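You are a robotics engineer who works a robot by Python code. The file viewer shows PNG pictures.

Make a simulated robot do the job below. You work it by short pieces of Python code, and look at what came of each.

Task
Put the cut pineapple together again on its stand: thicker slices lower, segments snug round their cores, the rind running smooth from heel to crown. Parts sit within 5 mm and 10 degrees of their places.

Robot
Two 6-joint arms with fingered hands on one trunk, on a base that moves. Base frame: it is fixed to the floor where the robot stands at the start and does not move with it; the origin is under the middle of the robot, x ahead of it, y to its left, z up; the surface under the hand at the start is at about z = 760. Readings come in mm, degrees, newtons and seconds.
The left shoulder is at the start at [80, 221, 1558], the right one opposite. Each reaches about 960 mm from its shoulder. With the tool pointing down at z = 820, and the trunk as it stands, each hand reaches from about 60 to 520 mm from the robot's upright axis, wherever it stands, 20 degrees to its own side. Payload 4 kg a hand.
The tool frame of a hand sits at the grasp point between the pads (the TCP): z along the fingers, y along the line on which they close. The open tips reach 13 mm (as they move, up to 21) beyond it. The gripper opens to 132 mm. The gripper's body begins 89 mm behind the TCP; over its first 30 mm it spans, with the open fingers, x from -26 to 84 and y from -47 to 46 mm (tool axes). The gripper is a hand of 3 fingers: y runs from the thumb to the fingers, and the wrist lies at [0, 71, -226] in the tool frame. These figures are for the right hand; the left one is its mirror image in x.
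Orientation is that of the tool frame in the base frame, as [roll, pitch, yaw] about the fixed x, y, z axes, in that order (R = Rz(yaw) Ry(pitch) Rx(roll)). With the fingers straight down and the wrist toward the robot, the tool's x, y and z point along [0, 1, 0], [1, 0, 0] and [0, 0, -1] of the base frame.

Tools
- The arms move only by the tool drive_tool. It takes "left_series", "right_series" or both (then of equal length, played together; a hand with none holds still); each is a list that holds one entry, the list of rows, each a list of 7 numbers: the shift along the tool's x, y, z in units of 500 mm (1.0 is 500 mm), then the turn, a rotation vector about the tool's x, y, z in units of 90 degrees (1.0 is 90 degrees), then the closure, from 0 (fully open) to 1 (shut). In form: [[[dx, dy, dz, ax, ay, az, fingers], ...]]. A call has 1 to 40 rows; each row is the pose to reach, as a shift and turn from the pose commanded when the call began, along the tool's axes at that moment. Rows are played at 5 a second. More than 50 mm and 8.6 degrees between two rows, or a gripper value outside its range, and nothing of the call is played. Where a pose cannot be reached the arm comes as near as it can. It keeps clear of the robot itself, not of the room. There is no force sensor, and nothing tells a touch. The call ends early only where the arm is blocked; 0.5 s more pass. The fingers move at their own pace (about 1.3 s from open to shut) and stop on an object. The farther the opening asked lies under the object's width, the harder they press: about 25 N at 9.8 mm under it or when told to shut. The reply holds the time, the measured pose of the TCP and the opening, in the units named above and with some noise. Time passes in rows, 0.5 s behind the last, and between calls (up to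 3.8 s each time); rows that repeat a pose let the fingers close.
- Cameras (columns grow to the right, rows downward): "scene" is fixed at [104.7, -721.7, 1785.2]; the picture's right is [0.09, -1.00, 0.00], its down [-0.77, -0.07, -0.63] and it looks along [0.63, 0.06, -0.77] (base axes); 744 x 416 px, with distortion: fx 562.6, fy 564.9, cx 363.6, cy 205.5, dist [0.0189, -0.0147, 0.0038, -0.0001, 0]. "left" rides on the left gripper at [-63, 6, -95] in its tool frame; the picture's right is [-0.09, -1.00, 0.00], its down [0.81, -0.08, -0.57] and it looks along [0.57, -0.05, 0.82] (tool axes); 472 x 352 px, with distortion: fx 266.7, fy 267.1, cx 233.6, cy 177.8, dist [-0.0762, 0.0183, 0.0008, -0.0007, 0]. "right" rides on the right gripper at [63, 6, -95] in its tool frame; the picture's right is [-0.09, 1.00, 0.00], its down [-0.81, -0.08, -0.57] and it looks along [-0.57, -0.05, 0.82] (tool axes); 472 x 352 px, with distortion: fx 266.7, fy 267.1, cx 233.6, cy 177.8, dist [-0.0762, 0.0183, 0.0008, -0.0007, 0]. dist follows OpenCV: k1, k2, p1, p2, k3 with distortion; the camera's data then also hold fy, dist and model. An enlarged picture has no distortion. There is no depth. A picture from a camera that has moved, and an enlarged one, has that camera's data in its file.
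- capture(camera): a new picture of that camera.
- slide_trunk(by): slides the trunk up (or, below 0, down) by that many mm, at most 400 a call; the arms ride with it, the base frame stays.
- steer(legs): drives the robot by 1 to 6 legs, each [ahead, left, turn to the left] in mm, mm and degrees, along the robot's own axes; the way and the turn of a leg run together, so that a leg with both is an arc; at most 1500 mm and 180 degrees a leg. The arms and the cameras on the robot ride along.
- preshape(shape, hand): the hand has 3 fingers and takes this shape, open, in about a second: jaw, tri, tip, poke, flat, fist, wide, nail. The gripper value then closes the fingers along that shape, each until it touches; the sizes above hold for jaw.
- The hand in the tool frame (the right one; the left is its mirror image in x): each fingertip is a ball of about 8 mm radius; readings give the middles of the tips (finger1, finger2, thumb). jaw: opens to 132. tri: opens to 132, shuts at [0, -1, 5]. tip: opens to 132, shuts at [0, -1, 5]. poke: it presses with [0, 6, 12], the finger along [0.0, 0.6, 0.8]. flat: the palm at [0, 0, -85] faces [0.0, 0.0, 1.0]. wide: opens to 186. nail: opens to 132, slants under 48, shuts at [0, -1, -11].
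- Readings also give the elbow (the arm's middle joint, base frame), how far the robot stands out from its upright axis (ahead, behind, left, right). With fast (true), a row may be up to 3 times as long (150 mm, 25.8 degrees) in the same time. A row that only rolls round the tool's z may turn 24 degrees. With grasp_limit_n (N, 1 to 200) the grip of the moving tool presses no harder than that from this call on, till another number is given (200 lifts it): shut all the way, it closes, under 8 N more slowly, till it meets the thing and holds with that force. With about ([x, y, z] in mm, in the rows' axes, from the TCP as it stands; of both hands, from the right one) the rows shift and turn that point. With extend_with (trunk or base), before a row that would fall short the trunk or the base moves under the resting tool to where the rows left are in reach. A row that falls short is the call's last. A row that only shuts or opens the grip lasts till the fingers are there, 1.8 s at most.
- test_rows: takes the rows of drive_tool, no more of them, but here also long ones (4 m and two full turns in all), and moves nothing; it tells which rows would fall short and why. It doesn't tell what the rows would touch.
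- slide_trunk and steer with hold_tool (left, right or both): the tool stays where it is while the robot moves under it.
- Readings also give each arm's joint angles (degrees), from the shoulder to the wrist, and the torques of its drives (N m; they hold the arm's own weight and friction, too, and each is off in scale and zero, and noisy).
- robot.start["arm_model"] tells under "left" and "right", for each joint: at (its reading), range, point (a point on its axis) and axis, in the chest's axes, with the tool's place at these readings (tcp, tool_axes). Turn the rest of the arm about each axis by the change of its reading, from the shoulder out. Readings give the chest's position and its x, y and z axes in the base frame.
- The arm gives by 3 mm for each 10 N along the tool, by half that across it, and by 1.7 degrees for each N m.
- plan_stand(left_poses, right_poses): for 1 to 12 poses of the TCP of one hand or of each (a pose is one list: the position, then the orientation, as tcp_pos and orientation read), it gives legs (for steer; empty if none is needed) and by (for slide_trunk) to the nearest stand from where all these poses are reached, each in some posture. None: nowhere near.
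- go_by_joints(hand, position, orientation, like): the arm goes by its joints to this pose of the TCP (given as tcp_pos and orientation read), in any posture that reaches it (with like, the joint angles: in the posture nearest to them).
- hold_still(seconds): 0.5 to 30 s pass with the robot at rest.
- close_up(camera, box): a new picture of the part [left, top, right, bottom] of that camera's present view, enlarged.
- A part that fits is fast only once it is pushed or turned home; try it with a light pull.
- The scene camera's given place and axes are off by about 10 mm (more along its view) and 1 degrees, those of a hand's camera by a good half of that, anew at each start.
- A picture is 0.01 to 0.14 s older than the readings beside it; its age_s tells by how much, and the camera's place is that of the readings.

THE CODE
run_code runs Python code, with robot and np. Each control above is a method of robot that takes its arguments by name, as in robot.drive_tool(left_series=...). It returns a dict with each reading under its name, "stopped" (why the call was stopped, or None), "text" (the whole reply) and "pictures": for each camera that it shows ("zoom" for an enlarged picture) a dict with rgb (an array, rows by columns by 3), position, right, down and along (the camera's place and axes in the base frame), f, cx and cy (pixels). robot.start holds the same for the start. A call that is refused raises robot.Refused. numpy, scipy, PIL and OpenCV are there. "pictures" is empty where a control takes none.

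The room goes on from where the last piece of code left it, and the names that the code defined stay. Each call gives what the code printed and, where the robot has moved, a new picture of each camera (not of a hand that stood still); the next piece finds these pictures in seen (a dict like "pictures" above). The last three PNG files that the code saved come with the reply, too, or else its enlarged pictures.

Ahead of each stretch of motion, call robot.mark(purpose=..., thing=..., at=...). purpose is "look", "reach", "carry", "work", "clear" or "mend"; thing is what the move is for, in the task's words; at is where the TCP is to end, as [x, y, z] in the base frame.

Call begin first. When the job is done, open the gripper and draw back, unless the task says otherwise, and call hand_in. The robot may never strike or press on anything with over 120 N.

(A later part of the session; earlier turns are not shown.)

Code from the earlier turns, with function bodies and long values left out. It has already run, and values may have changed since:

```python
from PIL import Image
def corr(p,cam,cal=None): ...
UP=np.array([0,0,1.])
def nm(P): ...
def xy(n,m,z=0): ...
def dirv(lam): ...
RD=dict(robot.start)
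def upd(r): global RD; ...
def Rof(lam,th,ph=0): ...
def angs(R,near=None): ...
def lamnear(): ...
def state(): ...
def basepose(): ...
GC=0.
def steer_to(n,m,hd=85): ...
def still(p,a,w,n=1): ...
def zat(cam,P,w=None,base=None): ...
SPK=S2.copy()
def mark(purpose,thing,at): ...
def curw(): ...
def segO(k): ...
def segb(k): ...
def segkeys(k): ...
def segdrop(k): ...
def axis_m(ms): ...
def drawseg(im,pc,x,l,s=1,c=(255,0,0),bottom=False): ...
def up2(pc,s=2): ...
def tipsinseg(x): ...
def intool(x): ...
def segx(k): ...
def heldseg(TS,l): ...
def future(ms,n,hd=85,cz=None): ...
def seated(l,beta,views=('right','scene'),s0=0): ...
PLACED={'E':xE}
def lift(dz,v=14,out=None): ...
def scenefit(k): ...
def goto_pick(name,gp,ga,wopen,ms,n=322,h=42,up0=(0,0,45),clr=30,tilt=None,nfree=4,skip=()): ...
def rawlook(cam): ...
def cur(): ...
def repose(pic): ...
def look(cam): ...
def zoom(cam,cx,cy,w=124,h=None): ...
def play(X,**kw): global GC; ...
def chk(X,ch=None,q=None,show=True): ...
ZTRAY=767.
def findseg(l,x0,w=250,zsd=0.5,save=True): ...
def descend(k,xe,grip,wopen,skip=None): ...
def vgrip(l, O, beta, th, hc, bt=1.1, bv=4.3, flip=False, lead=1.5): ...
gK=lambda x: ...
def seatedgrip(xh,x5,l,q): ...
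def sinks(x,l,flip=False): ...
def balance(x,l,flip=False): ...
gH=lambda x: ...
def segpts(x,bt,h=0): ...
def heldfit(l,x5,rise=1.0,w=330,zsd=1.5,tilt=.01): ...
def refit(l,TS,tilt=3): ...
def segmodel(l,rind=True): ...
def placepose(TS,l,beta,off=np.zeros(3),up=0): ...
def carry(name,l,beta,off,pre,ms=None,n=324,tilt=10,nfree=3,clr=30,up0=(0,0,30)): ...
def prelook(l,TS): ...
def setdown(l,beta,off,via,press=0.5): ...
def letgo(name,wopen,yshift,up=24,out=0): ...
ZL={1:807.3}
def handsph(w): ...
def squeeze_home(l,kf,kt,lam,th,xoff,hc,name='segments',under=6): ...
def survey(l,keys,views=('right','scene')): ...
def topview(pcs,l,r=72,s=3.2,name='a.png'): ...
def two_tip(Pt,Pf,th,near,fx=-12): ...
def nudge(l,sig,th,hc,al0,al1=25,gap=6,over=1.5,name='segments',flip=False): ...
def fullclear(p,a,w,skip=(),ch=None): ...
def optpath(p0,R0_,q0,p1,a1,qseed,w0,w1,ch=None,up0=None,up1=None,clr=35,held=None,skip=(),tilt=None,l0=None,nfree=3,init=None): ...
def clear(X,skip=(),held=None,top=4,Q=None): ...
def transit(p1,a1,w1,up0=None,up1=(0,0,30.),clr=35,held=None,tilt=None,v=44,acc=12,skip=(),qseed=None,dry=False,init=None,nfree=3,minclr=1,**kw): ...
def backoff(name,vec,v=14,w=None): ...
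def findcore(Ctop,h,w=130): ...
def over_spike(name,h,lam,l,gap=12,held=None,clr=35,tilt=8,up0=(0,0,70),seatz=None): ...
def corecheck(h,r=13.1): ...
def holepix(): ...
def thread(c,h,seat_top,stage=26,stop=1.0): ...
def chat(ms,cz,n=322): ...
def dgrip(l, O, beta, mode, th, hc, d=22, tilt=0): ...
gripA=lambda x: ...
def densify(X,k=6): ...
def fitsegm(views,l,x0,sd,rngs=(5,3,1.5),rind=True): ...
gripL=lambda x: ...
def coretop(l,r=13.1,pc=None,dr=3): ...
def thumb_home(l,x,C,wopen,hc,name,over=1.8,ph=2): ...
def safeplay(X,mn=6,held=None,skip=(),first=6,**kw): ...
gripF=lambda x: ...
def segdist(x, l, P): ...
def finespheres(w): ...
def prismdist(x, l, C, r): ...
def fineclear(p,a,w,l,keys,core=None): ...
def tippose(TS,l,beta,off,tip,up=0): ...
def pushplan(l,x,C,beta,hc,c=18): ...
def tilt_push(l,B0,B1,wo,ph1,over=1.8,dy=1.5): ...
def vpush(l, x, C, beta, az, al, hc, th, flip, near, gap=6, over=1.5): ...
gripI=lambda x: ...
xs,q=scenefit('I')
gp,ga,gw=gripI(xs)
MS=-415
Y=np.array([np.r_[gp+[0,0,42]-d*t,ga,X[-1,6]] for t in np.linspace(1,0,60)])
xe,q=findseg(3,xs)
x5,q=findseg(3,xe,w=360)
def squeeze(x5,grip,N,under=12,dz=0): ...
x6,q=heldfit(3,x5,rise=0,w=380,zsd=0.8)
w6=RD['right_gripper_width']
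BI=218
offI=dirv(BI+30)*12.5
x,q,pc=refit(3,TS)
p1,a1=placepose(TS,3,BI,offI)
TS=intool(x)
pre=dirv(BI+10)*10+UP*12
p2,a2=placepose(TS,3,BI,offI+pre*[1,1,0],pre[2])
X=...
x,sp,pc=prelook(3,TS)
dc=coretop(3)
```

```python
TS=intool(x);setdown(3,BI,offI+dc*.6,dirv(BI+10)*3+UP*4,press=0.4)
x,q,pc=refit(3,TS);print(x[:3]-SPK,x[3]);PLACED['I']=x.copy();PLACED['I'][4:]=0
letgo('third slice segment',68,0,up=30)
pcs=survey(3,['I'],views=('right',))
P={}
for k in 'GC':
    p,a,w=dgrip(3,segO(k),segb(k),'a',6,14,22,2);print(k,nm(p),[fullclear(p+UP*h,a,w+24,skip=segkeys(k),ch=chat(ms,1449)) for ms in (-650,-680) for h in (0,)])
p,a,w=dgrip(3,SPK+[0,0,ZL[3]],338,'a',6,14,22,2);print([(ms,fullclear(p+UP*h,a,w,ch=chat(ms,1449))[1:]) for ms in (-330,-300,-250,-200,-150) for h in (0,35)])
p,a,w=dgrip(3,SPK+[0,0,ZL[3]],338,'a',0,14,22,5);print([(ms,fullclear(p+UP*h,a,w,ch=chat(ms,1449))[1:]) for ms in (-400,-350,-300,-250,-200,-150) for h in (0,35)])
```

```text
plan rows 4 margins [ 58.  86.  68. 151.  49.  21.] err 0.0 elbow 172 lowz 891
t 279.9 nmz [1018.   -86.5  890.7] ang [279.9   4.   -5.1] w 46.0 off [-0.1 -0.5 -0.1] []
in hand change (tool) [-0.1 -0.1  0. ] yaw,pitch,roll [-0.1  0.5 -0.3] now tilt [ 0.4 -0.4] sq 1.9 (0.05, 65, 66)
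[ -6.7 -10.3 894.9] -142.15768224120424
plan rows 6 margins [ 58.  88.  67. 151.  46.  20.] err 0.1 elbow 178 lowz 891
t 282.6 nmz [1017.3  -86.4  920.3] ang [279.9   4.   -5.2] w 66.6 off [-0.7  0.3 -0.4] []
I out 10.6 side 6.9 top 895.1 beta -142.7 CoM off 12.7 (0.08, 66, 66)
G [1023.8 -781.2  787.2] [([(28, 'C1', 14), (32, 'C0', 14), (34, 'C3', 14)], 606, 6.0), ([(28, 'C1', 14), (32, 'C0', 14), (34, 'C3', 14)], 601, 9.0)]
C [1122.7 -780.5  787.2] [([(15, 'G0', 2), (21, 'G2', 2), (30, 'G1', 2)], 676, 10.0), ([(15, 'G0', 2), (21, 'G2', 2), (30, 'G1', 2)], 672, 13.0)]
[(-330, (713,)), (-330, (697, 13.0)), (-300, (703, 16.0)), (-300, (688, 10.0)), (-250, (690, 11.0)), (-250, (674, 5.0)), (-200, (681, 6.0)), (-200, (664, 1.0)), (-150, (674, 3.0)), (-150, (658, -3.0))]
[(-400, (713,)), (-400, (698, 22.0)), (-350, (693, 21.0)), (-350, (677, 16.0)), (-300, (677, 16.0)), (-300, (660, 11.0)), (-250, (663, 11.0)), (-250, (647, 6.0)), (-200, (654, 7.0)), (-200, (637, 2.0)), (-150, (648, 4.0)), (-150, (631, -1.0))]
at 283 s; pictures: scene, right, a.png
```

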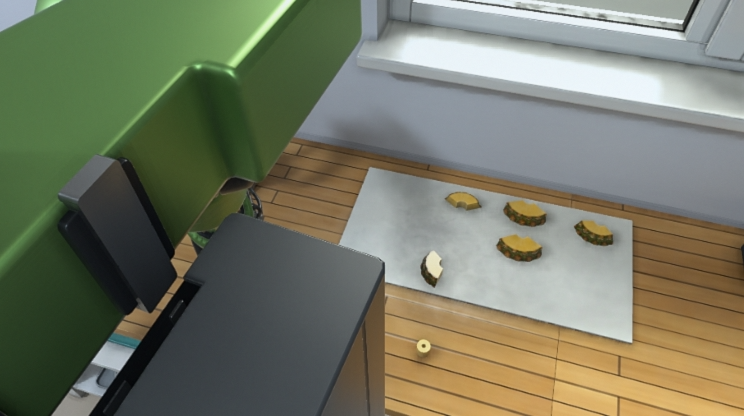

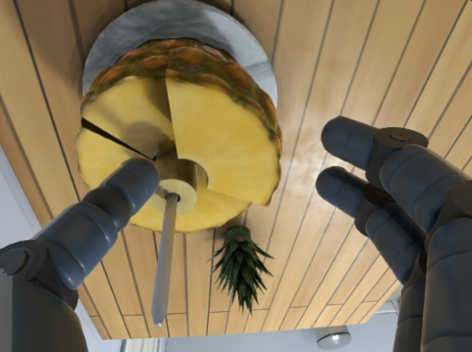

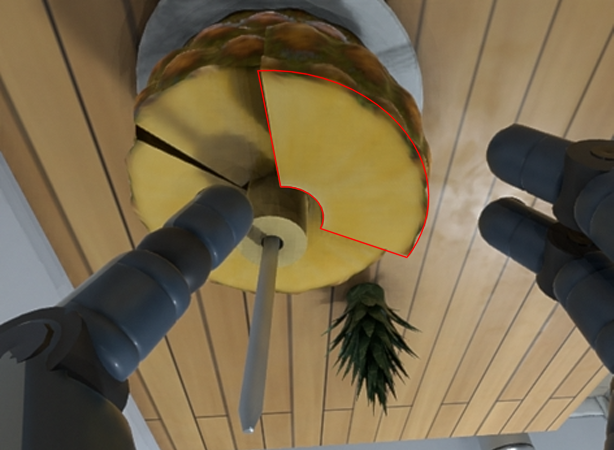

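```python
def fetch(k,l,grip,MS,name,up0,ex=24,h=42,nfree=3,mn=12,xs=None):
    xs=segx(k) if xs is None else xs;gp,ga,gw=grip(xs)
    d=xy(323,axis_m(MS))-np.r_[basepose()[0],0];move=np.linalg.norm(d)>15;d=d*move
    X=transit(gp+[0,0,h]-d,ga,gw+ex,up0=up0,up1=None if move else (0,0,15),clr=30,nfree=nfree,dry=True)
    if move:
        Y=np.array([np.r_[gp+[0,0,h]-d*t,ga,X[-1,6]] for t in np.linspace(1,0,60)]);assert clear(Y,top=4)>=15
    mark('reach',name,gp);safeplay(X,mn)
    if move: steer_to(323,axis_m(MS))
    xe,q=findseg(l,xs);Image.open('a.png').save('b.png');assert q[1]>48 and np.linalg.norm((xe-xs)[:2])<6,'check picture'
    descend(k,xe,grip,gw+ex)
    x5,q=findseg(l,xe,w=360);print(tipsinseg(x5));print(grip(x5)[0]-cur()[0],grip(x5)[1]);return x5
gripG=lambda x:dgrip(3,np.r_[x[:2],ZTRAY],x[3],'a',2,12.5,21.5,4)
xs,q=scenefit('G')
x5=fetch('G',3,gripG,-670,'third slice segment',(*(dirv(275)[:2]*30),8),xs=xs)
```

```text
scene check G (0.09, 66, 66) [ 1.6  0.3 -0.   0.9]
plan rows 15 margins [ 10.  73.  56. 151.  44.  12.] err 0.1 elbow 53 lowz 829
   clear I1:18@0/12 I0:20@0/12 core:23@0/12 I3:23@0/12
   1021,-92,925 280/4/-5 | 1050,-122,943 274/5/-4 | 1058,-200,923 267/5/-4 | 1047,-278,894 262/4/-5 | 1032,-355,868 256/3/-5 | 1035,-436,849 249/3/-5 | 1037,-502,837 243/2/-4 | 1028,-524,829 241/2/-4
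   clear G0:23@51/12 G1:26@57/12 G2:27@49/12 G3:31@59/12
plan rows 15 margins [ 10.  73.  56. 151.  44.  12.] err 0.1 elbow 53 lowz 829
   clear I1:18@0/12 I0:20@0/12 core:23@0/12 I3:23@0/12 I2:24@0/6
   clear I0:32@0/6
t 286.0 nmz [1030.7 -524.8  829.4] ang [241.7   2.   -3.8] w 72.7 off [ 2.7 -1.4  0.5] []
base [ 322.3 -729. ] 85.0 t 288.6 None []
seg [ 856.6 -992.1  791.5  181.2] (0.09, 66, 66) moved [-0.   1.1 -1.2 -0.1]
plan rows 5 margins [ 10.  74.  65. 153.  59.  12.] err 0.0 elbow 52 lowz 787
   clear table:7@4/12 C1:24@4/14 C0:27@4/14 C3:31@4/14
t 290.1 nmz [1025.3 -779.2  787.2] ang [241.2   2.   -4. ] w 72.7 off [-0.4  0.1  0.3] []
seg [ 856.9 -991.7  791.2  181.1] (0.06, 65, 66) moved [ 0.3  0.4 -0.3 -0.1]
[[79.6, -6.2, -5.6], [66.8, -26.8, -6.2], [-4.7, 29.4, -10.7]]
[ 0.7  0.4 -0.3] [241.1   2.   -4. ]
at 290 s; pictures: scene, right, left, b.png, a.png
```

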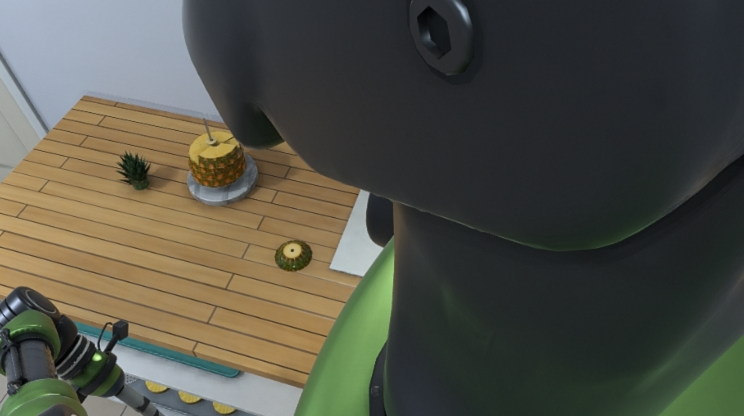

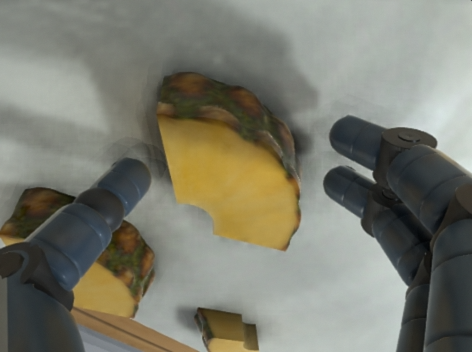

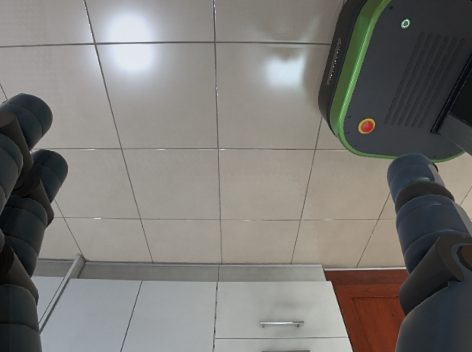

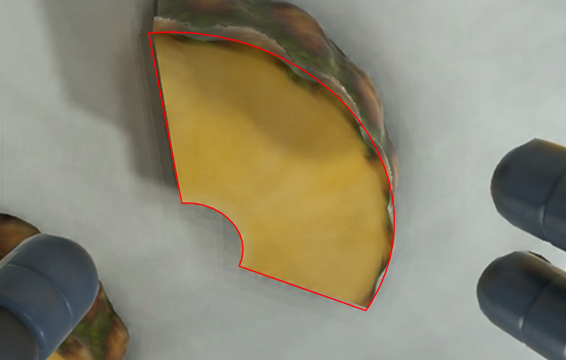

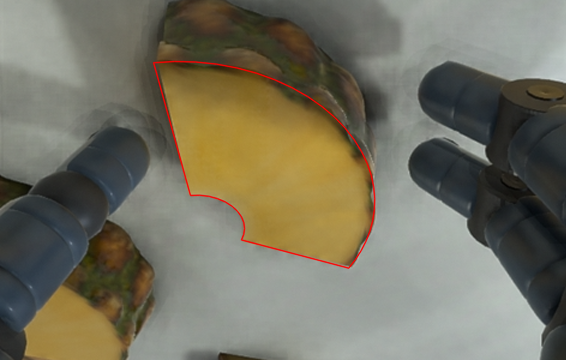

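```python
def take(k,l,x5,grip,name,beta,dz=-1.5,N=10,under=14,up=14):
    global TS
    squeeze(x5,grip,N,under=under,dz=dz)
    x6,q=heldfit(l,x5,rise=0,w=380,zsd=0.8);TS=intool(x6);w6=RD['right_gripper_width'];segdrop(k)
    assert abs(x6[3]-x5[3])<4.5 and np.linalg.norm((x6-x5)[:2])<3.5,'moved in closing'
    mark('carry',name,placepose(TS,l,beta)[0]);play(lift(up,v=10))
    x,q,pc=refit(l,TS);print(RD['right_fingertips'],w6,RD['right_gripper_width']);return x6,x
BG=338;LOFF=-300
x6,x=take('G',3,x5,gripG,'third slice segment',BG,dz=-2)
p1,a1=placepose(intool(x),3,BG);print(nm(p1),a1,fineclear(p1,a1,46,3,'I'),[(ms,fullclear(p1+UP*h,a1,46,ch=chat(ms,1449))[1:]) for ms in (-360,-330,-300) for h in (0,35)])
```

```text
shift [ 0.7  0.4 -2. ] gw 52.0
t 291.5 nmz [1025.8 -778.6  785.4] ang [241.2   1.9  -4.1] w 45.2 off [-0.1  0.1  0.2] []
[[11.8, 27.5, 4.0], [-11.6, 33.3, 5.1], [-0.1, -30.1, 2.3]]
held [ 856.3 -991.1  791.1  179.2    0.     0.     2.4] (0.07, 63, 66) moved along x -0.1 y 0.9 up -0.1 yaw -2.0 tips [[62.4, 4.8, -8.1], [56.6, -18.6, -8.0], [5.9, 21.3, -10.2]]
t 292.4 nmz [1026.2 -778.2  799.3] ang [241.2   1.9  -4.1] w 44.8 off [ 0.5  0.3 -0.1] []
in hand change (tool) [-0.7  0.1  0. ] yaw,pitch,roll [-0.1  2.8 -0.1] now tilt [ 2.8 -0.1] sq 1.9 (0.05, 64, 66)
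[[11.8, 27.5, 4.0], [-11.6, 33.3, 5.1], [-0.1, -30.1, 2.3]] 45.2 44.8
[1079.3  -55.7  891.4] [40.   0.6 -6.5] {'I': 26.9, 'core': 1.8, 'floor': 4.9, 'spike': 10.3} [(-360, (701, 23.0)), (-360, (685, 17.0)), (-330, (690, 19.0)), (-330, (674, 13.0)), (-300, (680, 16.0)), (-300, (664, 10.0))]
at 292 s; pictures: scene, right, a.png
```

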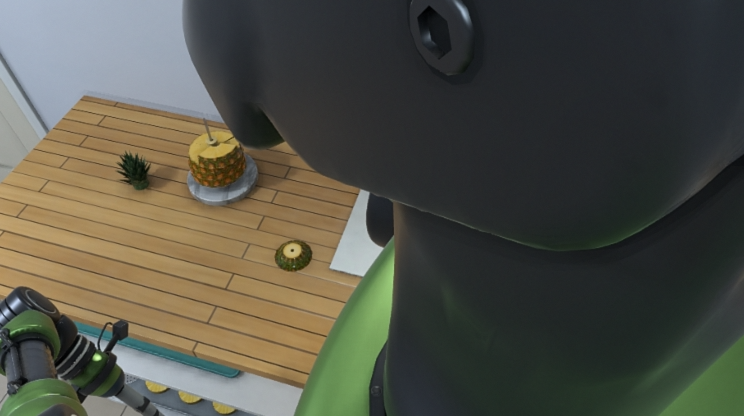

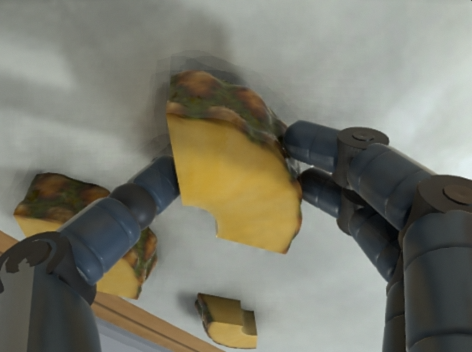

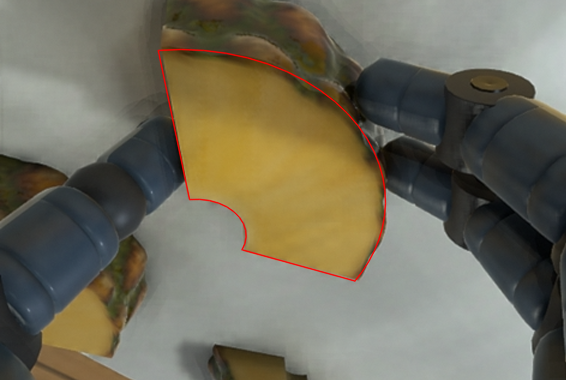

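```python
def blend(x6,x):
    y=x.copy();y[4:6]*=0.5;y[6]=(x6[6]+x[6])/2;return y
TS=intool(blend(x6,x));play(lift(34,v=16));steer_to(323,axis_m(-330))
x,q,pc=refit(3,TS);print(RD['right_gripper_width']);assert RD['right_gripper_width']>43
pre=dirv(BG)*10+UP*12
def plan_carry(l,p2,a2,pre,tilt=16,nfree=4,tries=5,mn=7,up0=(0,0,30),held=None):
    held=heldseg(TS,l) if held is None else held;best=None
    for i in range(tries):
        X=transit(p2,a2,curw(),up0=up0,up1=pre/np.linalg.norm(pre)*25,clr=(28,25,32,30,26)[i],held=held,tilt=tilt,nfree=(nfree,nfree,nfree+1,nfree-1,nfree)[i],v=40,acc=10,dry=True)
        Q,M,E=chk(X,show=False);c=clear(densify(X)[6:],held=held)
        if c>=mn and E.max()<1 and M.min()>2.5:
            if best is None or len(X)<len(best): best=X
            if i>=1: break
    return best
p2,a2=placepose(TS,3,BG,pre*[1,1,0],pre[2]);X=plan_carry(3,p2,a2,pre);print(len(X))
```

```text
t 293.4 nmz [1026.  -777.7  833.5] ang [241.4   1.9  -4. ] w 44.8 off [-0.1  0.5  0.2] []
base [ 321.7 -396.6] 85.0 t 296.6 None []
in hand change (tool) [-0.1 -0.1 -0.1] yaw,pitch,roll [ 0.   2.  -0.7] now tilt [ 3.4 -0.8] sq 1.6 (0.05, 66, 66)
44.7
plan rows 30 margins [ 11.  74.  30. 129.   4.  14.] err 0.0 elbow 54 lowz 837
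   clear core:6@29/12 I1:10@29/33 I3:10@29/33 stack:12@29/29
   1024,-444,837 240/2/-4 | 1047,-390,838 211/3/-7 | 1091,-311,850 171/3/-6 | 1102,-233,860 130/2/-8 | 1137,-139,894 91/2/-15 | 1130,-62,919 52/-4/-11
   clear core:6@174/12 I1:10@174/33 I3:10@174/33 stack:12@174/29
plan rows 30 margins [ 11.  72.  33. 129.   4.  14.] err 0.0 elbow 54 lowz 834
   clear core:6@29/12 I1:10@29/33 I3:10@29/33 stack:12@29/29
   1024,-444,836 240/2/-4 | 1051,-382,837 211/3/-6 | 1091,-284,861 171/2/-5 | 1111,-197,871 132/3/-9 | 1137,-100,941 92/3/-14 | 1114,-51,944 54/-1/-9
   clear core:6@174/12 I1:10@174/33 I3:10@174/33 stack:12@174/29
plan rows 30 margins [ 11.  74.  36. 129.   4.  14.] err 0.0 elbow 54 lowz 837
   clear core:6@29/12 I1:10@29/33 I3:10@29/33 stack:12@29/29
   1027,-446,837 240/2/-4 | 1062,-393,840 210/3/-5 | 1093,-312,850 170/2/-6 | 1120,-238,869 130/3/-9 | 1133,-147,899 90/1/-15 | 1137,-68,926 51/-4/-13
   clear core:6@174/12 I1:10@174/33 I3:10@174/33 stack:12@174/29
plan rows 30 margins [ 11.  66.  23. 129.   4.  14.] err 0.0 elbow 54 lowz 839
   clear core:6@29/12 I1:10@29/33 I3:10@29/33 stack:12@29/29
   1027,-443,839 240/2/-4 | 1075,-351,862 211/2/-7 | 1111,-248,862 172/4/-5 | 1129,-123,917 132/5/-9 | 1131,-43,975 92/4/-13 | 1108,-44,941 53/1/-9
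   clear core:6@174/12 I1:10@174/33 I3:10@174/33 stack:12@174/29
plan rows 30 margins [ 11.  73.  28. 129.   4.  14.] err 0.0 elbow 54 lowz 837
   clear core:6@29/12 I1:10@29/33 I3:10@29/33 stack:12@29/29
   1024,-444,837 240/2/-4 | 1046,-391,837 211/3/-7 | 1089,-311,849 171/2/-6 | 1099,-235,858 131/2/-8 | 1134,-143,890 91/2/-14 | 1129,-62,918 52/-4/-10
   clear core:6@174/12 I1:10@174/33 I3:10@174/33 stack:12@174/29
Traceback (most recent call last):
  File "code164", line 15, in <module>
    p2,a2=placepose(TS,3,BG,pre*[1,1,0],pre[2]);X=plan_carry(3,p2,a2,pre);print(len(X))
                                                                                ~~~^^^
TypeError: object of type 'NoneType' has no len()
at 297 s; pictures: scene, right, left, a.png
```

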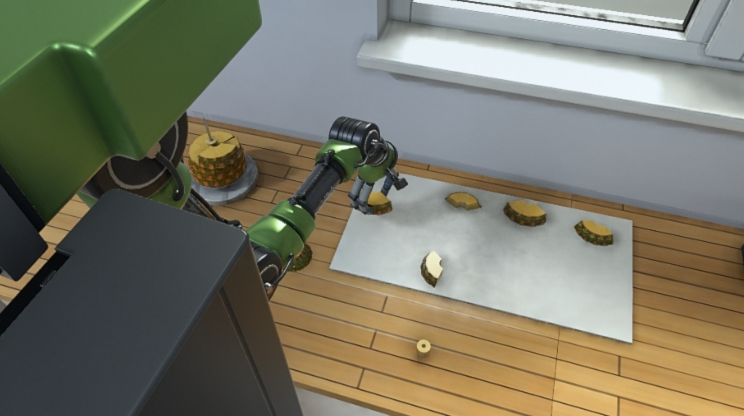

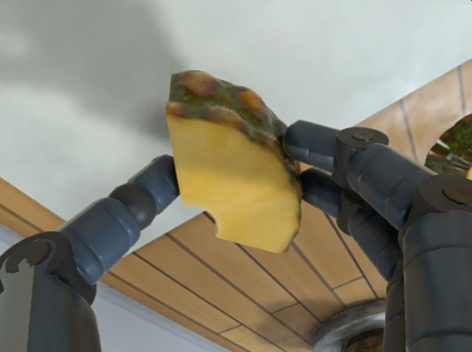

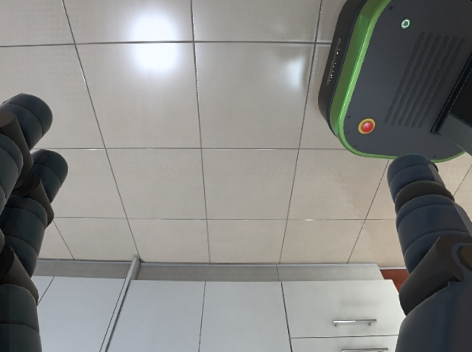

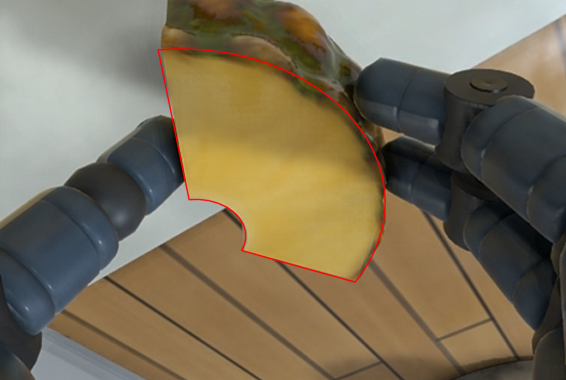

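```python
pre=dirv(BG+12)*11+UP*12;p2,a2=placepose(TS,3,BG,pre*[1,1,0],pre[2]);X=plan_carry(3,p2,a2,pre,tries=1,mn=6)
Q,M,E=chk(X);clear(X,held=heldseg(TS,3),Q=Q,top=12)
safeplay(X,6,held=heldseg(TS,3))
x,sp,pc=prelook(3,TS);dc=coretop(3);print(RD['right_gripper_width'])
```

```text
plan rows 30 margins [ 11.  74.  30. 129.   4.  14.] err 0.0 elbow 54 lowz 837
   clear core:8@29/12 stack:12@29/29 I1:12@29/33 I3:13@29/33
   1024,-444,837 240/2/-4 | 1047,-390,838 211/3/-7 | 1091,-311,850 171/3/-6 | 1102,-233,860 130/2/-8 | 1137,-140,894 91/2/-15 | 1131,-61,918 52/-4/-11
   clear core:8@174/12 stack:12@173/33 I1:12@174/33 I3:13@174/33
plan rows 30 margins [ 11.  74.  30. 129.   4.  14.] err 0.0 elbow 54 lowz 837
   clear core:8@29/12 stack:12@29/29 I1:12@29/33 I3:13@29/33 spike:16@29/14 I0:18@29/36 wall:28@22/28 I2:37@29/36 table:52@4/32 I4:54@29/14 sill:79@8/28 stand:83@18/32
plan rows 30 margins [ 11.  74.  30. 129.   4.  14.] err 0.0 elbow 54 lowz 837
   clear core:8@174/12 stack:12@173/33 I1:12@174/33 I3:13@174/33 spike:16@174/14
   clear core:8@28/12
t 303.2 nmz [1090.1  -56.7  901.5] ang [40.   1.2 -5.2] w 44.6 off [ 0.3  0.8 -1.1] []
in hand change (tool) [ 0.1 -0.1  0. ] yaw,pitch,roll [-0.6  1.7 -0.5] now tilt [ 1.8 -0.4] sq 1.7 (0.05, 65, 66)
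spike lateral [-0.7  5.9]
core top - SPK [-1.3 -2. ] inliers 92 120
44.6
at 303 s; pictures: scene, right, a.png, b.png
```

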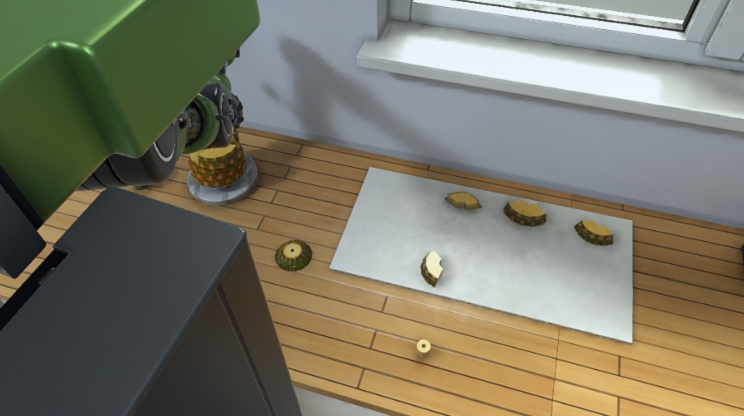

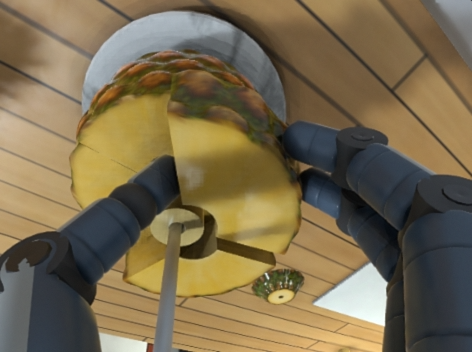

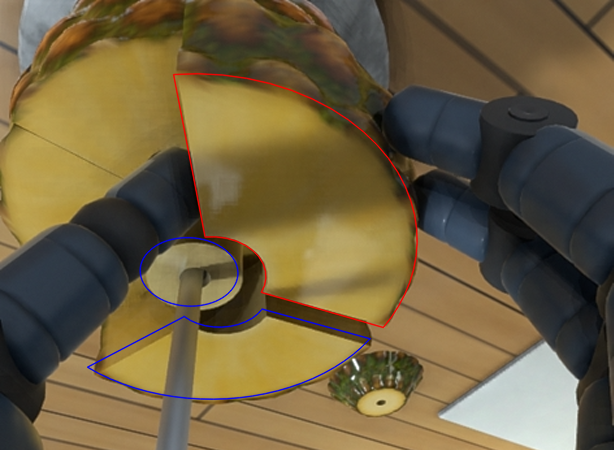

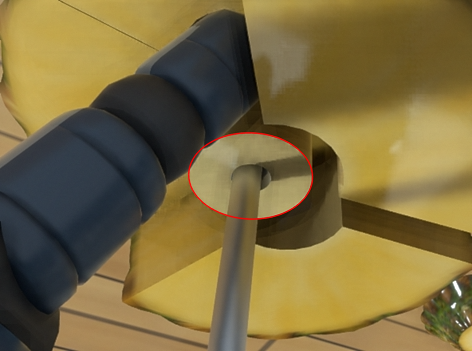

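```python
y=x.copy();y[4:6]*=0.6;TS=intool(y);offG=dc*.55+dirv(BG)*0.2
p1,a1=placepose(TS,3,BG,offG);print(fineclear(p1,a1,45,3,'I',SPK+dc))
setdown(3,BG,offG,dirv(BG+10)*3+UP*3.5,press=0.3)
x,q,pc=refit(3,TS);print(x[:3]-SPK,x[3]);PLACED['G']=x.copy();PLACED['G'][4:]=0;Image.open('a.png').save('b.png')
letgo('third slice segment',64,0,up=30,out=4)
pcs=survey(3,['G','I'],views=('right',))
```

```text
{'I': 25.3, 'core': 2.7, 'floor': 5.0, 'spike': 8.8}
plan rows 3 margins [ 45.  81.  39. 132.  20.  99.] err 0.0 elbow 196 lowz 891
t 304.7 nmz [1079.   -56.8  891.1] ang [40.6  0.5 -6. ] w 44.6 off [-0.   0.   0.2] []
in hand change (tool) [-0.2  0.1 -0. ] yaw,pitch,roll [ 0.1  1.2 -0.3] now tilt [ 1.2 -0.2] sq 1.6 (0.05, 63, 66)
[ -0.7  -1.3 895.4] -21.969526990925687
plan rows 6 margins [ 46.  83.  41. 131.  16.  96.] err 0.1 elbow 196 lowz 891
t 307.2 nmz [1081.8  -54.   922. ] ang [40.5  0.5 -5.9] w 63.5 off [-0.1  0.2  0.9] []
G out 1.4 side 0.5 top 894.8 beta -23.7 CoM off 1.4 (0.11, 64, 66)
I out 13.0 side 7.4 top 894.9 beta -142.7 CoM off 14.9 (0.12, 60, 63)
at 307 s; pictures: scene, right, b.png, a.png
```

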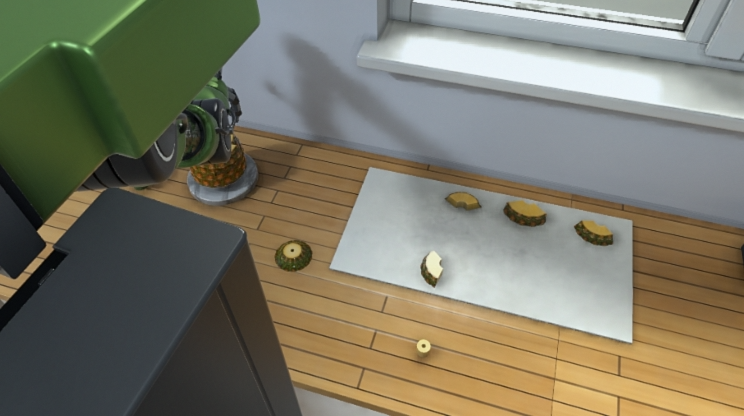

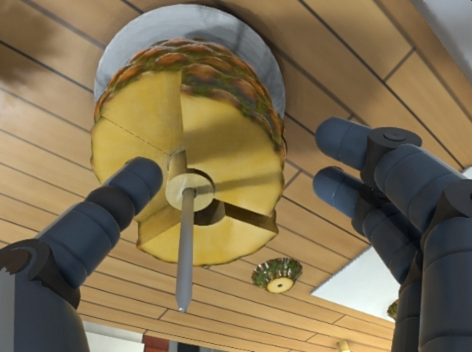

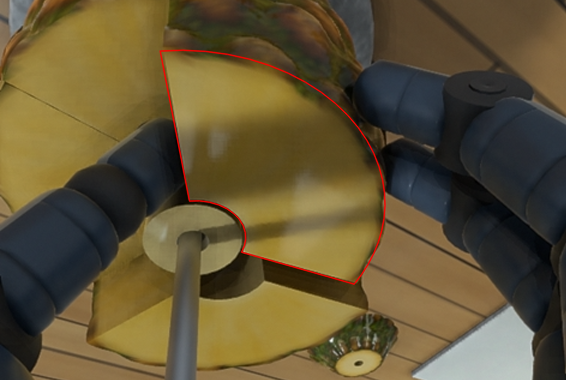

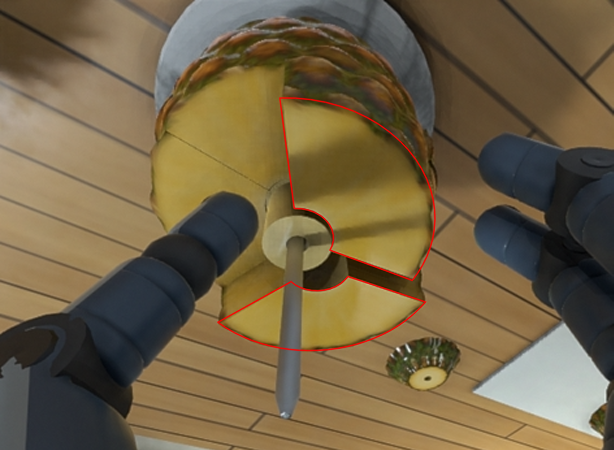

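```python
gripC=lambda x:dgrip(3,np.r_[x[:2],ZTRAY],x[3],'a',4,13.5,22,1.5)
xs,q=scenefit('C')
x5=fetch('C',3,gripC,-660,'third slice segment',(*(dirv(10)[:2]*28),8),xs=xs,nfree=4)
```

```text
scene check C (0.1, 66, 66) [ 1.6 -0.3 -0.   0.1]
plan rows 28 margins [ 12.  78.  45. 131.   4.  25.] err 0.0 elbow 47 lowz 825
   clear G1:17@0/12 spike:20@0/12 G0:20@0/12 G3:20@0/12
   1088,-51,927 42/0/-6 | 1124,-46,974 65/-7/-10 | 1151,-109,940 97/-5/-20 | 1145,-199,877 129/0/-21 | 1133,-273,860 161/4/-19 | 1130,-348,859 193/7/-13 | 1121,-432,826 224/5/-3
   clear C0:23@54/12 C2:25@50/12 B0:26@29/12 C1:27@57/12
plan rows 28 margins [ 12.  78.  45. 131.   4.  25.] err 0.0 elbow 47 lowz 825
   clear G1:17@0/12 spike:20@0/12 G0:20@0/12 G3:20@0/12 core:21@0/12
   clear spike:26@0/12
t 313.6 nmz [1122.5 -456.1  830.3] ang [234.6   4.   -1.2] w 73.1 off [ 0.4 -0.7  1.9] []
base [ 321.6 -725.7] 84.8 t 316.3 None []
seg [  952.4 -1018.8   791.8   174.3] (0.07, 66, 66) moved [-0.4  0.5 -0.9 -0.1]
plan rows 5 margins [ 12.  89.  50. 144.  66.  26.] err 0.0 elbow 48 lowz 786
   clear table:9@4/12 wall:55@4/16 sill:59@0/28 B4:65@4/6
t 317.8 nmz [1124.2 -779.1  786.1] ang [234.4   4.   -1.3] w 73.1 off [ 0.6  0.6 -0.3] []
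seg [  952.4 -1019.2   791.    174.2] (0.06, 65, 66) moved [-0.  -0.4 -0.9 -0.1]
[[78.7, -7.0, -10.7], [66.7, -27.0, -7.4], [-6.1, 27.9, -10.3]]
[-0.6 -0.9  0.3] [234.2   4.   -1.5]
at 318 s; pictures: scene, right, left, b.png, a.png
```

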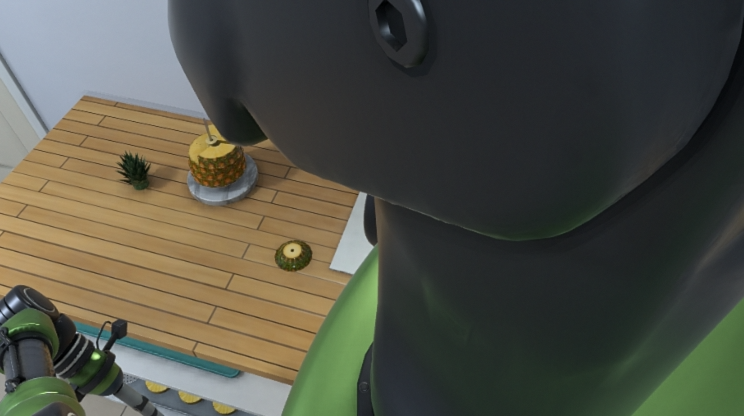

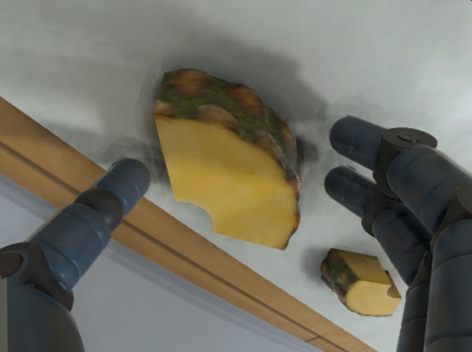

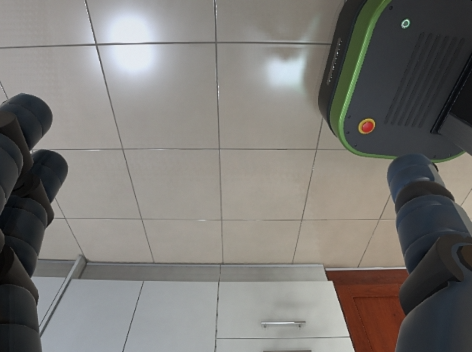

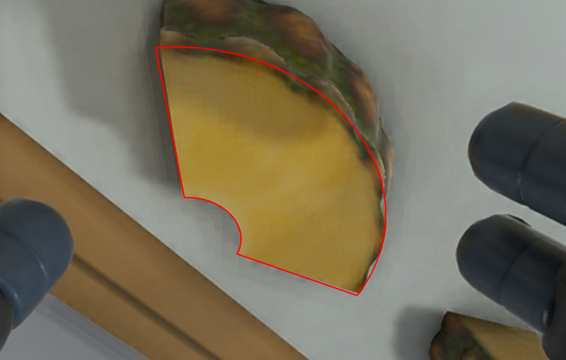

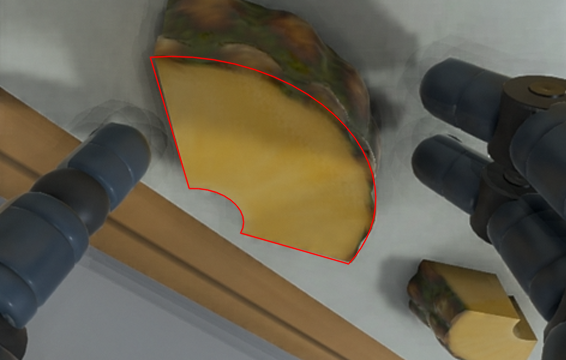

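```python
BC_=98;LOFF=60
x6,x=take('C',3,x5,gripC,'third slice segment',BC_,dz=-0.5)
TS=intool(blend(x6,x));PLACED['I'][:2]=SPK[:2]+dirv(BI)[:2]*11.6+dirv(BI+90)[:2]*7.1
for pp,ox in ((12.5,0),(13,1),(14,1.5)):
    off=dirv(BC_-30)*pp+dirv(BC_+60)*ox;p1,a1=placepose(TS,3,BC_,off);print(pp,ox,nm(p1),a1,fineclear(p1,a1,45,3,'IG'),fineclear(p1+Rof(*a1)[:,1]*3.5,a1,59,3,'IG'))
print([(ms,[fullclear(p1+UP*h,a1,46,ch=chat(ms,1449))[1:] for h in (0,35)]) for ms in (-100,-50,0,50)])
```

```text
shift [-0.6 -0.9 -0.5] gw 52.1
t 319.2 nmz [1123.7 -779.8  785.7] ang [234.    3.9  -1.3] w 45.6 off [-0.1  0.4  0.1] []
[[12.1, 25.9, 4.3], [-12.3, 32.5, 4.8], [0.3, -29.9, 2.9]]
held [  952.1 -1018.5   791.1   172.1     0.      0.      1.9] (0.09, 66, 66) moved along x -0.3 y 0.8 up 0.1 yaw -2.0 tips [[61.9, 5.9, -9.9], [56.3, -18.7, -8.6], [7.1, 21.9, -9.0]]
t 320.1 nmz [1123.7 -779.4  799.3] ang [234.    3.9  -1.2] w 45.1 off [ 0.1  0.4 -0.4] []
in hand change (tool) [-0.9 -0.1  0. ] yaw,pitch,roll [ 0.3  3.3 -0.6] now tilt [ 3.3 -0.5] sq 1.6 (0.06, 63, 66)
[[12.1, 25.9, 4.3], [-12.3, 32.5, 4.8], [0.3, -29.9, 2.9]] 45.6 45.1
12.5 0 [1037.4   -6.8  891.1] [159.5   2.9  -2.6] {'I': 1.8, 'G': 12.9, 'core': 1.4, 'floor': 6.7, 'spike': 10.0} {'I': 1.5, 'G': 12.8, 'core': 1.5, 'floor': 6.5, 'spike': 10.2}
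13 1 [1036.6   -5.9  891.1] [159.5   2.9  -2.6] {'I': 2.2, 'G': 13.5, 'core': 2.4, 'floor': 6.7, 'spike': 10.9} {'I': 1.9, 'G': 13.8, 'core': 2.5, 'floor': 6.5, 'spike': 11.1}
14 1.5 [1036.5   -4.8  891.1] [159.5   2.9  -2.6] {'I': 3.1, 'G': 14.0, 'core': 2.9, 'floor': 6.7, 'spike': 11.3} {'I': 2.8, 'G': 14.1, 'core': 2.9, 'floor': 6.5, 'spike': 11.4}
[(-100, [(616, -1.0), (598, -5.0)]), (-50, [(605, 1.0), (587, -3.0)]), (0, [(599, 4.0), (580, -0.0)]), (50, [(596, 8.0), (577, 3.0)])]
at 320 s; pictures: scene, right, a.png
```

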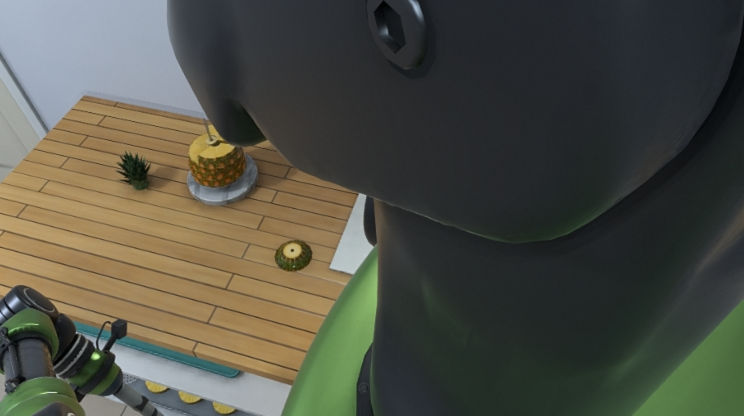

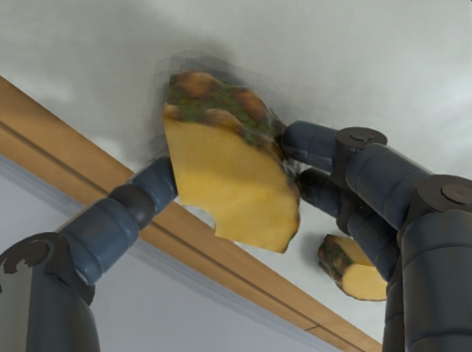

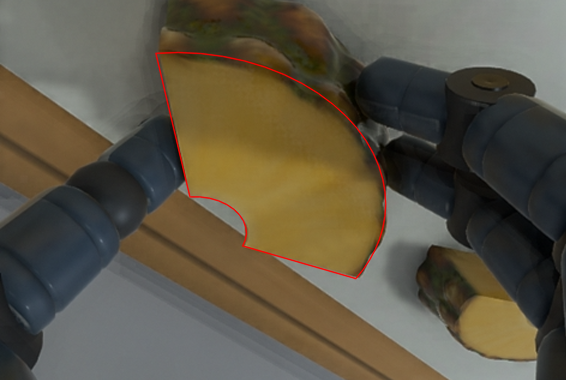

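```python
y=x6.copy();y[2]+=13.6;y[4]=0.7;TS=intool(y)
offC=dirv(BC_-30)*13.5+dirv(BC_+60)*1;p1,a1=placepose(TS,3,BC_,offC)
for cz in (1480,1500):
    print(cz,[(ms,[fullclear(p1+UP*h,a1,46,ch=chat(ms,cz))[1:] for h in (0,35)]) for ms in (-150,-100,-50,0)])
    for th in (0,8): print('   squeeze',th,[(ms,[fullclear(SPK+dirv(158)*19+UP*(892+h),[158,th,0],140,ch=chat(ms,cz))[1:] for h in (0,30)]) for ms in (-150,-100,-50,0)])
```

```text
1480 [(-150, [(649, 3.0), (630, -2.0)]), (-100, [(634, 4.0), (615, -1.0)]), (-50, [(624, 6.0), (604, 1.0)]), (0, [(617, 9.0), (597, 4.0)])]
   squeeze 0 [(-150, [(644, 0.0), (628, -4.0)]), (-100, [(633, 2.0), (616, -2.0)]), (-50, [(625, 4.0), (608, 0.0)]), (0, [(621, 7.0), (604, 4.0)])]
   squeeze 8 [(-150, [(626, 2.0), (609, -2.0)]), (-100, [(614, 5.0), (596, 1.0)]), (-50, [(605, 7.0), (587, 4.0)]), (0, [(600, 11.0), (582, 7.0)])]
1500 [(-150, [(660, 6.0), (640, 1.0)]), (-100, [(646, 7.0), (626, 2.0)]), (-50, [(636, 9.0), (615, 4.0)]), (0, [(629, 12.0), (608, 7.0)])]
   squeeze 0 [(-150, [(656, 3.0), (639, -1.0)]), (-100, [(644, 5.0), (627, 0.0)]), (-50, [(637, 7.0), (619, 3.0)]), (0, [(633, 10.0), (616, 6.0)])]
   squeeze 8 [(-150, [(638, 5.0), (621, 1.0)]), (-100, [(626, 7.0), (608, 3.0)]), (-50, [(617, 10.0), (599, 6.0)]), (0, [(612, 14.0), (594, 10.0)])]
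at 320 s; pictures: none, as the robot has not moved
```

```python
MS=-40;p,R=cur();a=np.array(angs(R,lamnear()));d=xy(323,axis_m(MS))-np.r_[basepose()[0],0]
Y=np.array([np.r_[p+UP*51+d*t,a,GC] for t in np.linspace(0,1,60)]);assert clear(Y,held=heldseg(TS,3),top=5)>20
mark('carry','third slice segment',p1);upd(robot.slide_trunk(by=51));steer_to(323,axis_m(MS));state()
x,q,pc=refit(3,TS);assert RD['right_gripper_width']>43
pre=dirv(BC_+10)*7+UP*13;p2,a2=placepose(TS,3,BC_,offC+pre*[1,1,0],pre[2]);X=plan_carry(3,p2,a2,dirv(BC_+10)*7+UP*16,tilt=12,nfree=3,tries=2,mn=5)
```

```text
clear G2:7@59/10 stack:10@59/9 G4:10@59/10 G0:16@59/10 I3:20@59/4
Traceback (most recent call last):
  File "code170", line 2, in <module>
    Y=np.array([np.r_[p+UP*51+d*t,a,GC] for t in np.linspace(0,1,60)]);assert clear(Y,held=heldseg(TS,3),top=5)>20
                                                                              ^^^^^^^^^^^^^^^^^^^^^^^^^^^^^^^^^^^^
AssertionError
at 320 s; pictures: none, as the robot has not moved
```

```python
MS=-68;d=xy(323,axis_m(MS))-np.r_[basepose()[0],0]
Y=np.array([np.r_[p+UP*51+d*t,a,GC] for t in np.linspace(0,1,60)]);assert clear(Y,held=heldseg(TS,3),top=5)>20
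mark('carry','third slice segment',p1);upd(robot.slide_trunk(by=51));steer_to(323,axis_m(MS));state()
x,q,pc=refit(3,TS);assert RD['right_gripper_width']>43
pre=dirv(BC_+10)*7+UP*13;p2,a2=placepose(TS,3,BC_,offC+pre*[1,1,0],pre[2]);X=plan_carry(3,p2,a2,dirv(BC_+10)*7+UP*16,tilt=12,nfree=4,tries=3,mn=5)
```

```text
clear stack:31@59/10 G4:31@59/10 G2:33@59/10 I3:36@59/10 B0:41@19/32
base [ 322.9 -138.4] 85.3 t 325.7 None []
t 325.7 tcp [1053.4 -435.1  849.9] nm [1124.5 -185.4] ang [234.5   3.9  -1.5] w 44.8 q [  95.   24.   56.  -18.  -45. -144.] chest [ 326.8 -135.2 1500.6] stopped None
in hand change (tool) [-1.   0.1  0.1] yaw,pitch,roll [-0.   1.9 -0.3] now tilt [ 2.4 -0.5] sq 1.6 (0.05, 64, 66)
plan rows 29 margins [  7.  76.  55. 123.   4.  29.] err 0.1 elbow 42 lowz 819
   clear spike:-9@21/16 core:9@22/12 G3:12@28/33 stack:13@28/29
   1119,-190,850 234/4/-2 | 1019,-242,819 226/-4/-5 | 1070,-192,907 227/-4/7 | 1147,-87,990 234/7/11 | 1123,2,988 222/13/-8 | 1049,4,924 193/2/-11 | 1024,0,910 167/7/3 | 1036,1,903 160/4/-2
   clear spike:-10@125/15 core:8@127/12 G3:12@168/33 stack:13@168/29
plan rows 17 margins [ 12.  84.  56. 124.   4.  27.] err 0.1 elbow 49 lowz 857
   clear core:10@16/12 G3:12@16/33 stack:13@16/29 spike:14@16/14
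   1124,-187,857 234/4/-1 | 1117,-186,898 234/6/0 | 1118,-133,931 222/5/-2 | 1139,-75,937 207/2/-0 | 1111,-16,956 196/4/-3 | 1066,36,940 184/4/-3 | 1044,47,920 170/6/3 | 1037,16,909 161/5/1 | 1036,1,903 160/4/-2
   clear core:10@96/12 G3:12@96/33 stack:13@95/29 spike:14@96/14
at 326 s; pictures: scene, right, left, a.png
```

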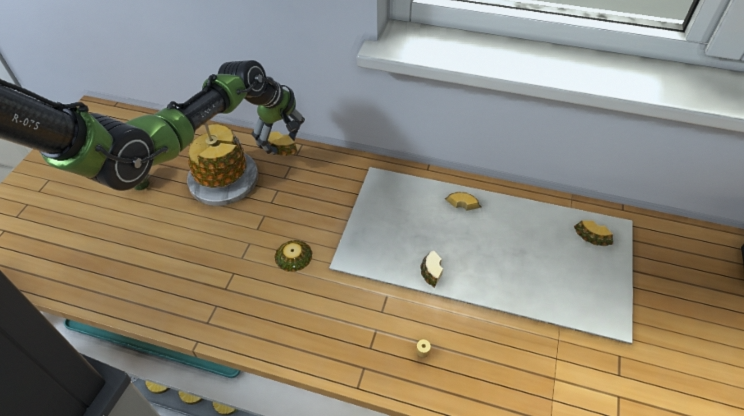

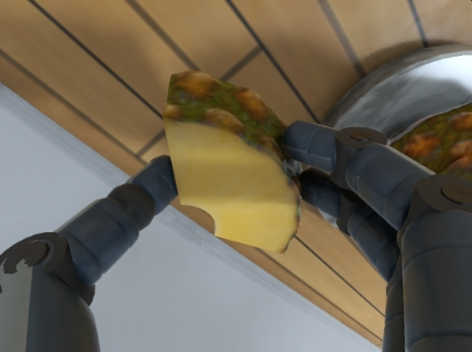

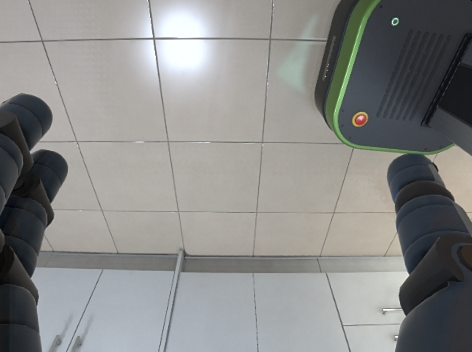

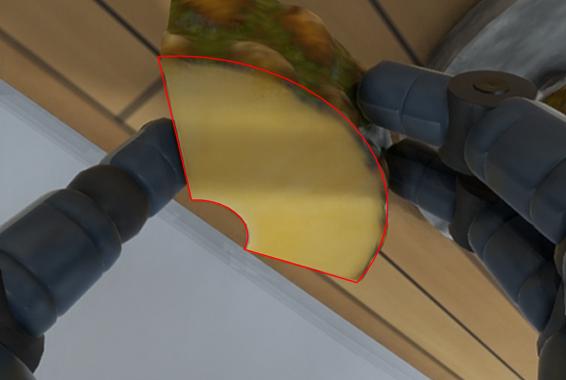

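```python
print(len(X));safeplay(X,8,held=heldseg(TS,3))
x,sp,pc=prelook(3,TS);dc=coretop(3)
ps=corr(zat('scene',SPK+[0,0,890]),'scene');dcs=coretop(3,pc=ps)
for k in 'IG':
    y,q=fitsegm([ps],3,np.r_[PLACED[k][:2],895.2,PLACED[k][3:]],[2,2,.01,2,.01,.01,.01],rngs=(2.5,1.8,1.2));print(k,y[:3]-SPK,y[3],q)
    if q[1]>35: PLACED[k]=y
im=up2(ps,1.5);drawseg(im,ps,x,3,1.5,bottom=True)
for k in 'IG': drawseg(im,ps,PLACED[k],3,1.5,(0,0,255))
Image.fromarray(im).save('b.png')
```

```text
17
plan rows 17 margins [ 12.  84.  56. 124.   4.  27.] err 0.1 elbow 49 lowz 857
   clear core:10@96/12 G3:12@96/33 stack:13@95/29 spike:14@96/14 G1:14@96/36
   clear core:10@15/12
t 329.6 nmz [1035.2    1.6  903.7] ang [159.8   3.5  -1.8] w 44.8 off [-0.3  1.   0.2] []
in hand change (tool) [-0.8 -0.7  0.3] yaw,pitch,roll [-0.5  2.1 -0.6] now tilt [ 2.1 -0.5] sq 1.7 (0.05, 65, 66)
spike lateral [-1.1  5.9]
core top - SPK [ 1.2 -1.8] inliers 67 120
core top - SPK [ 0.  -0.9] inliers 114 120
I [ -7.4 -11.4 895.2] -142.4016172836093 (0.1, 66, 66)
G [  2.7  -0.1 895.2] -23.1869391544725 (0.18, 56, 66)
at 330 s; pictures: scene, right, a.png, b.png
```

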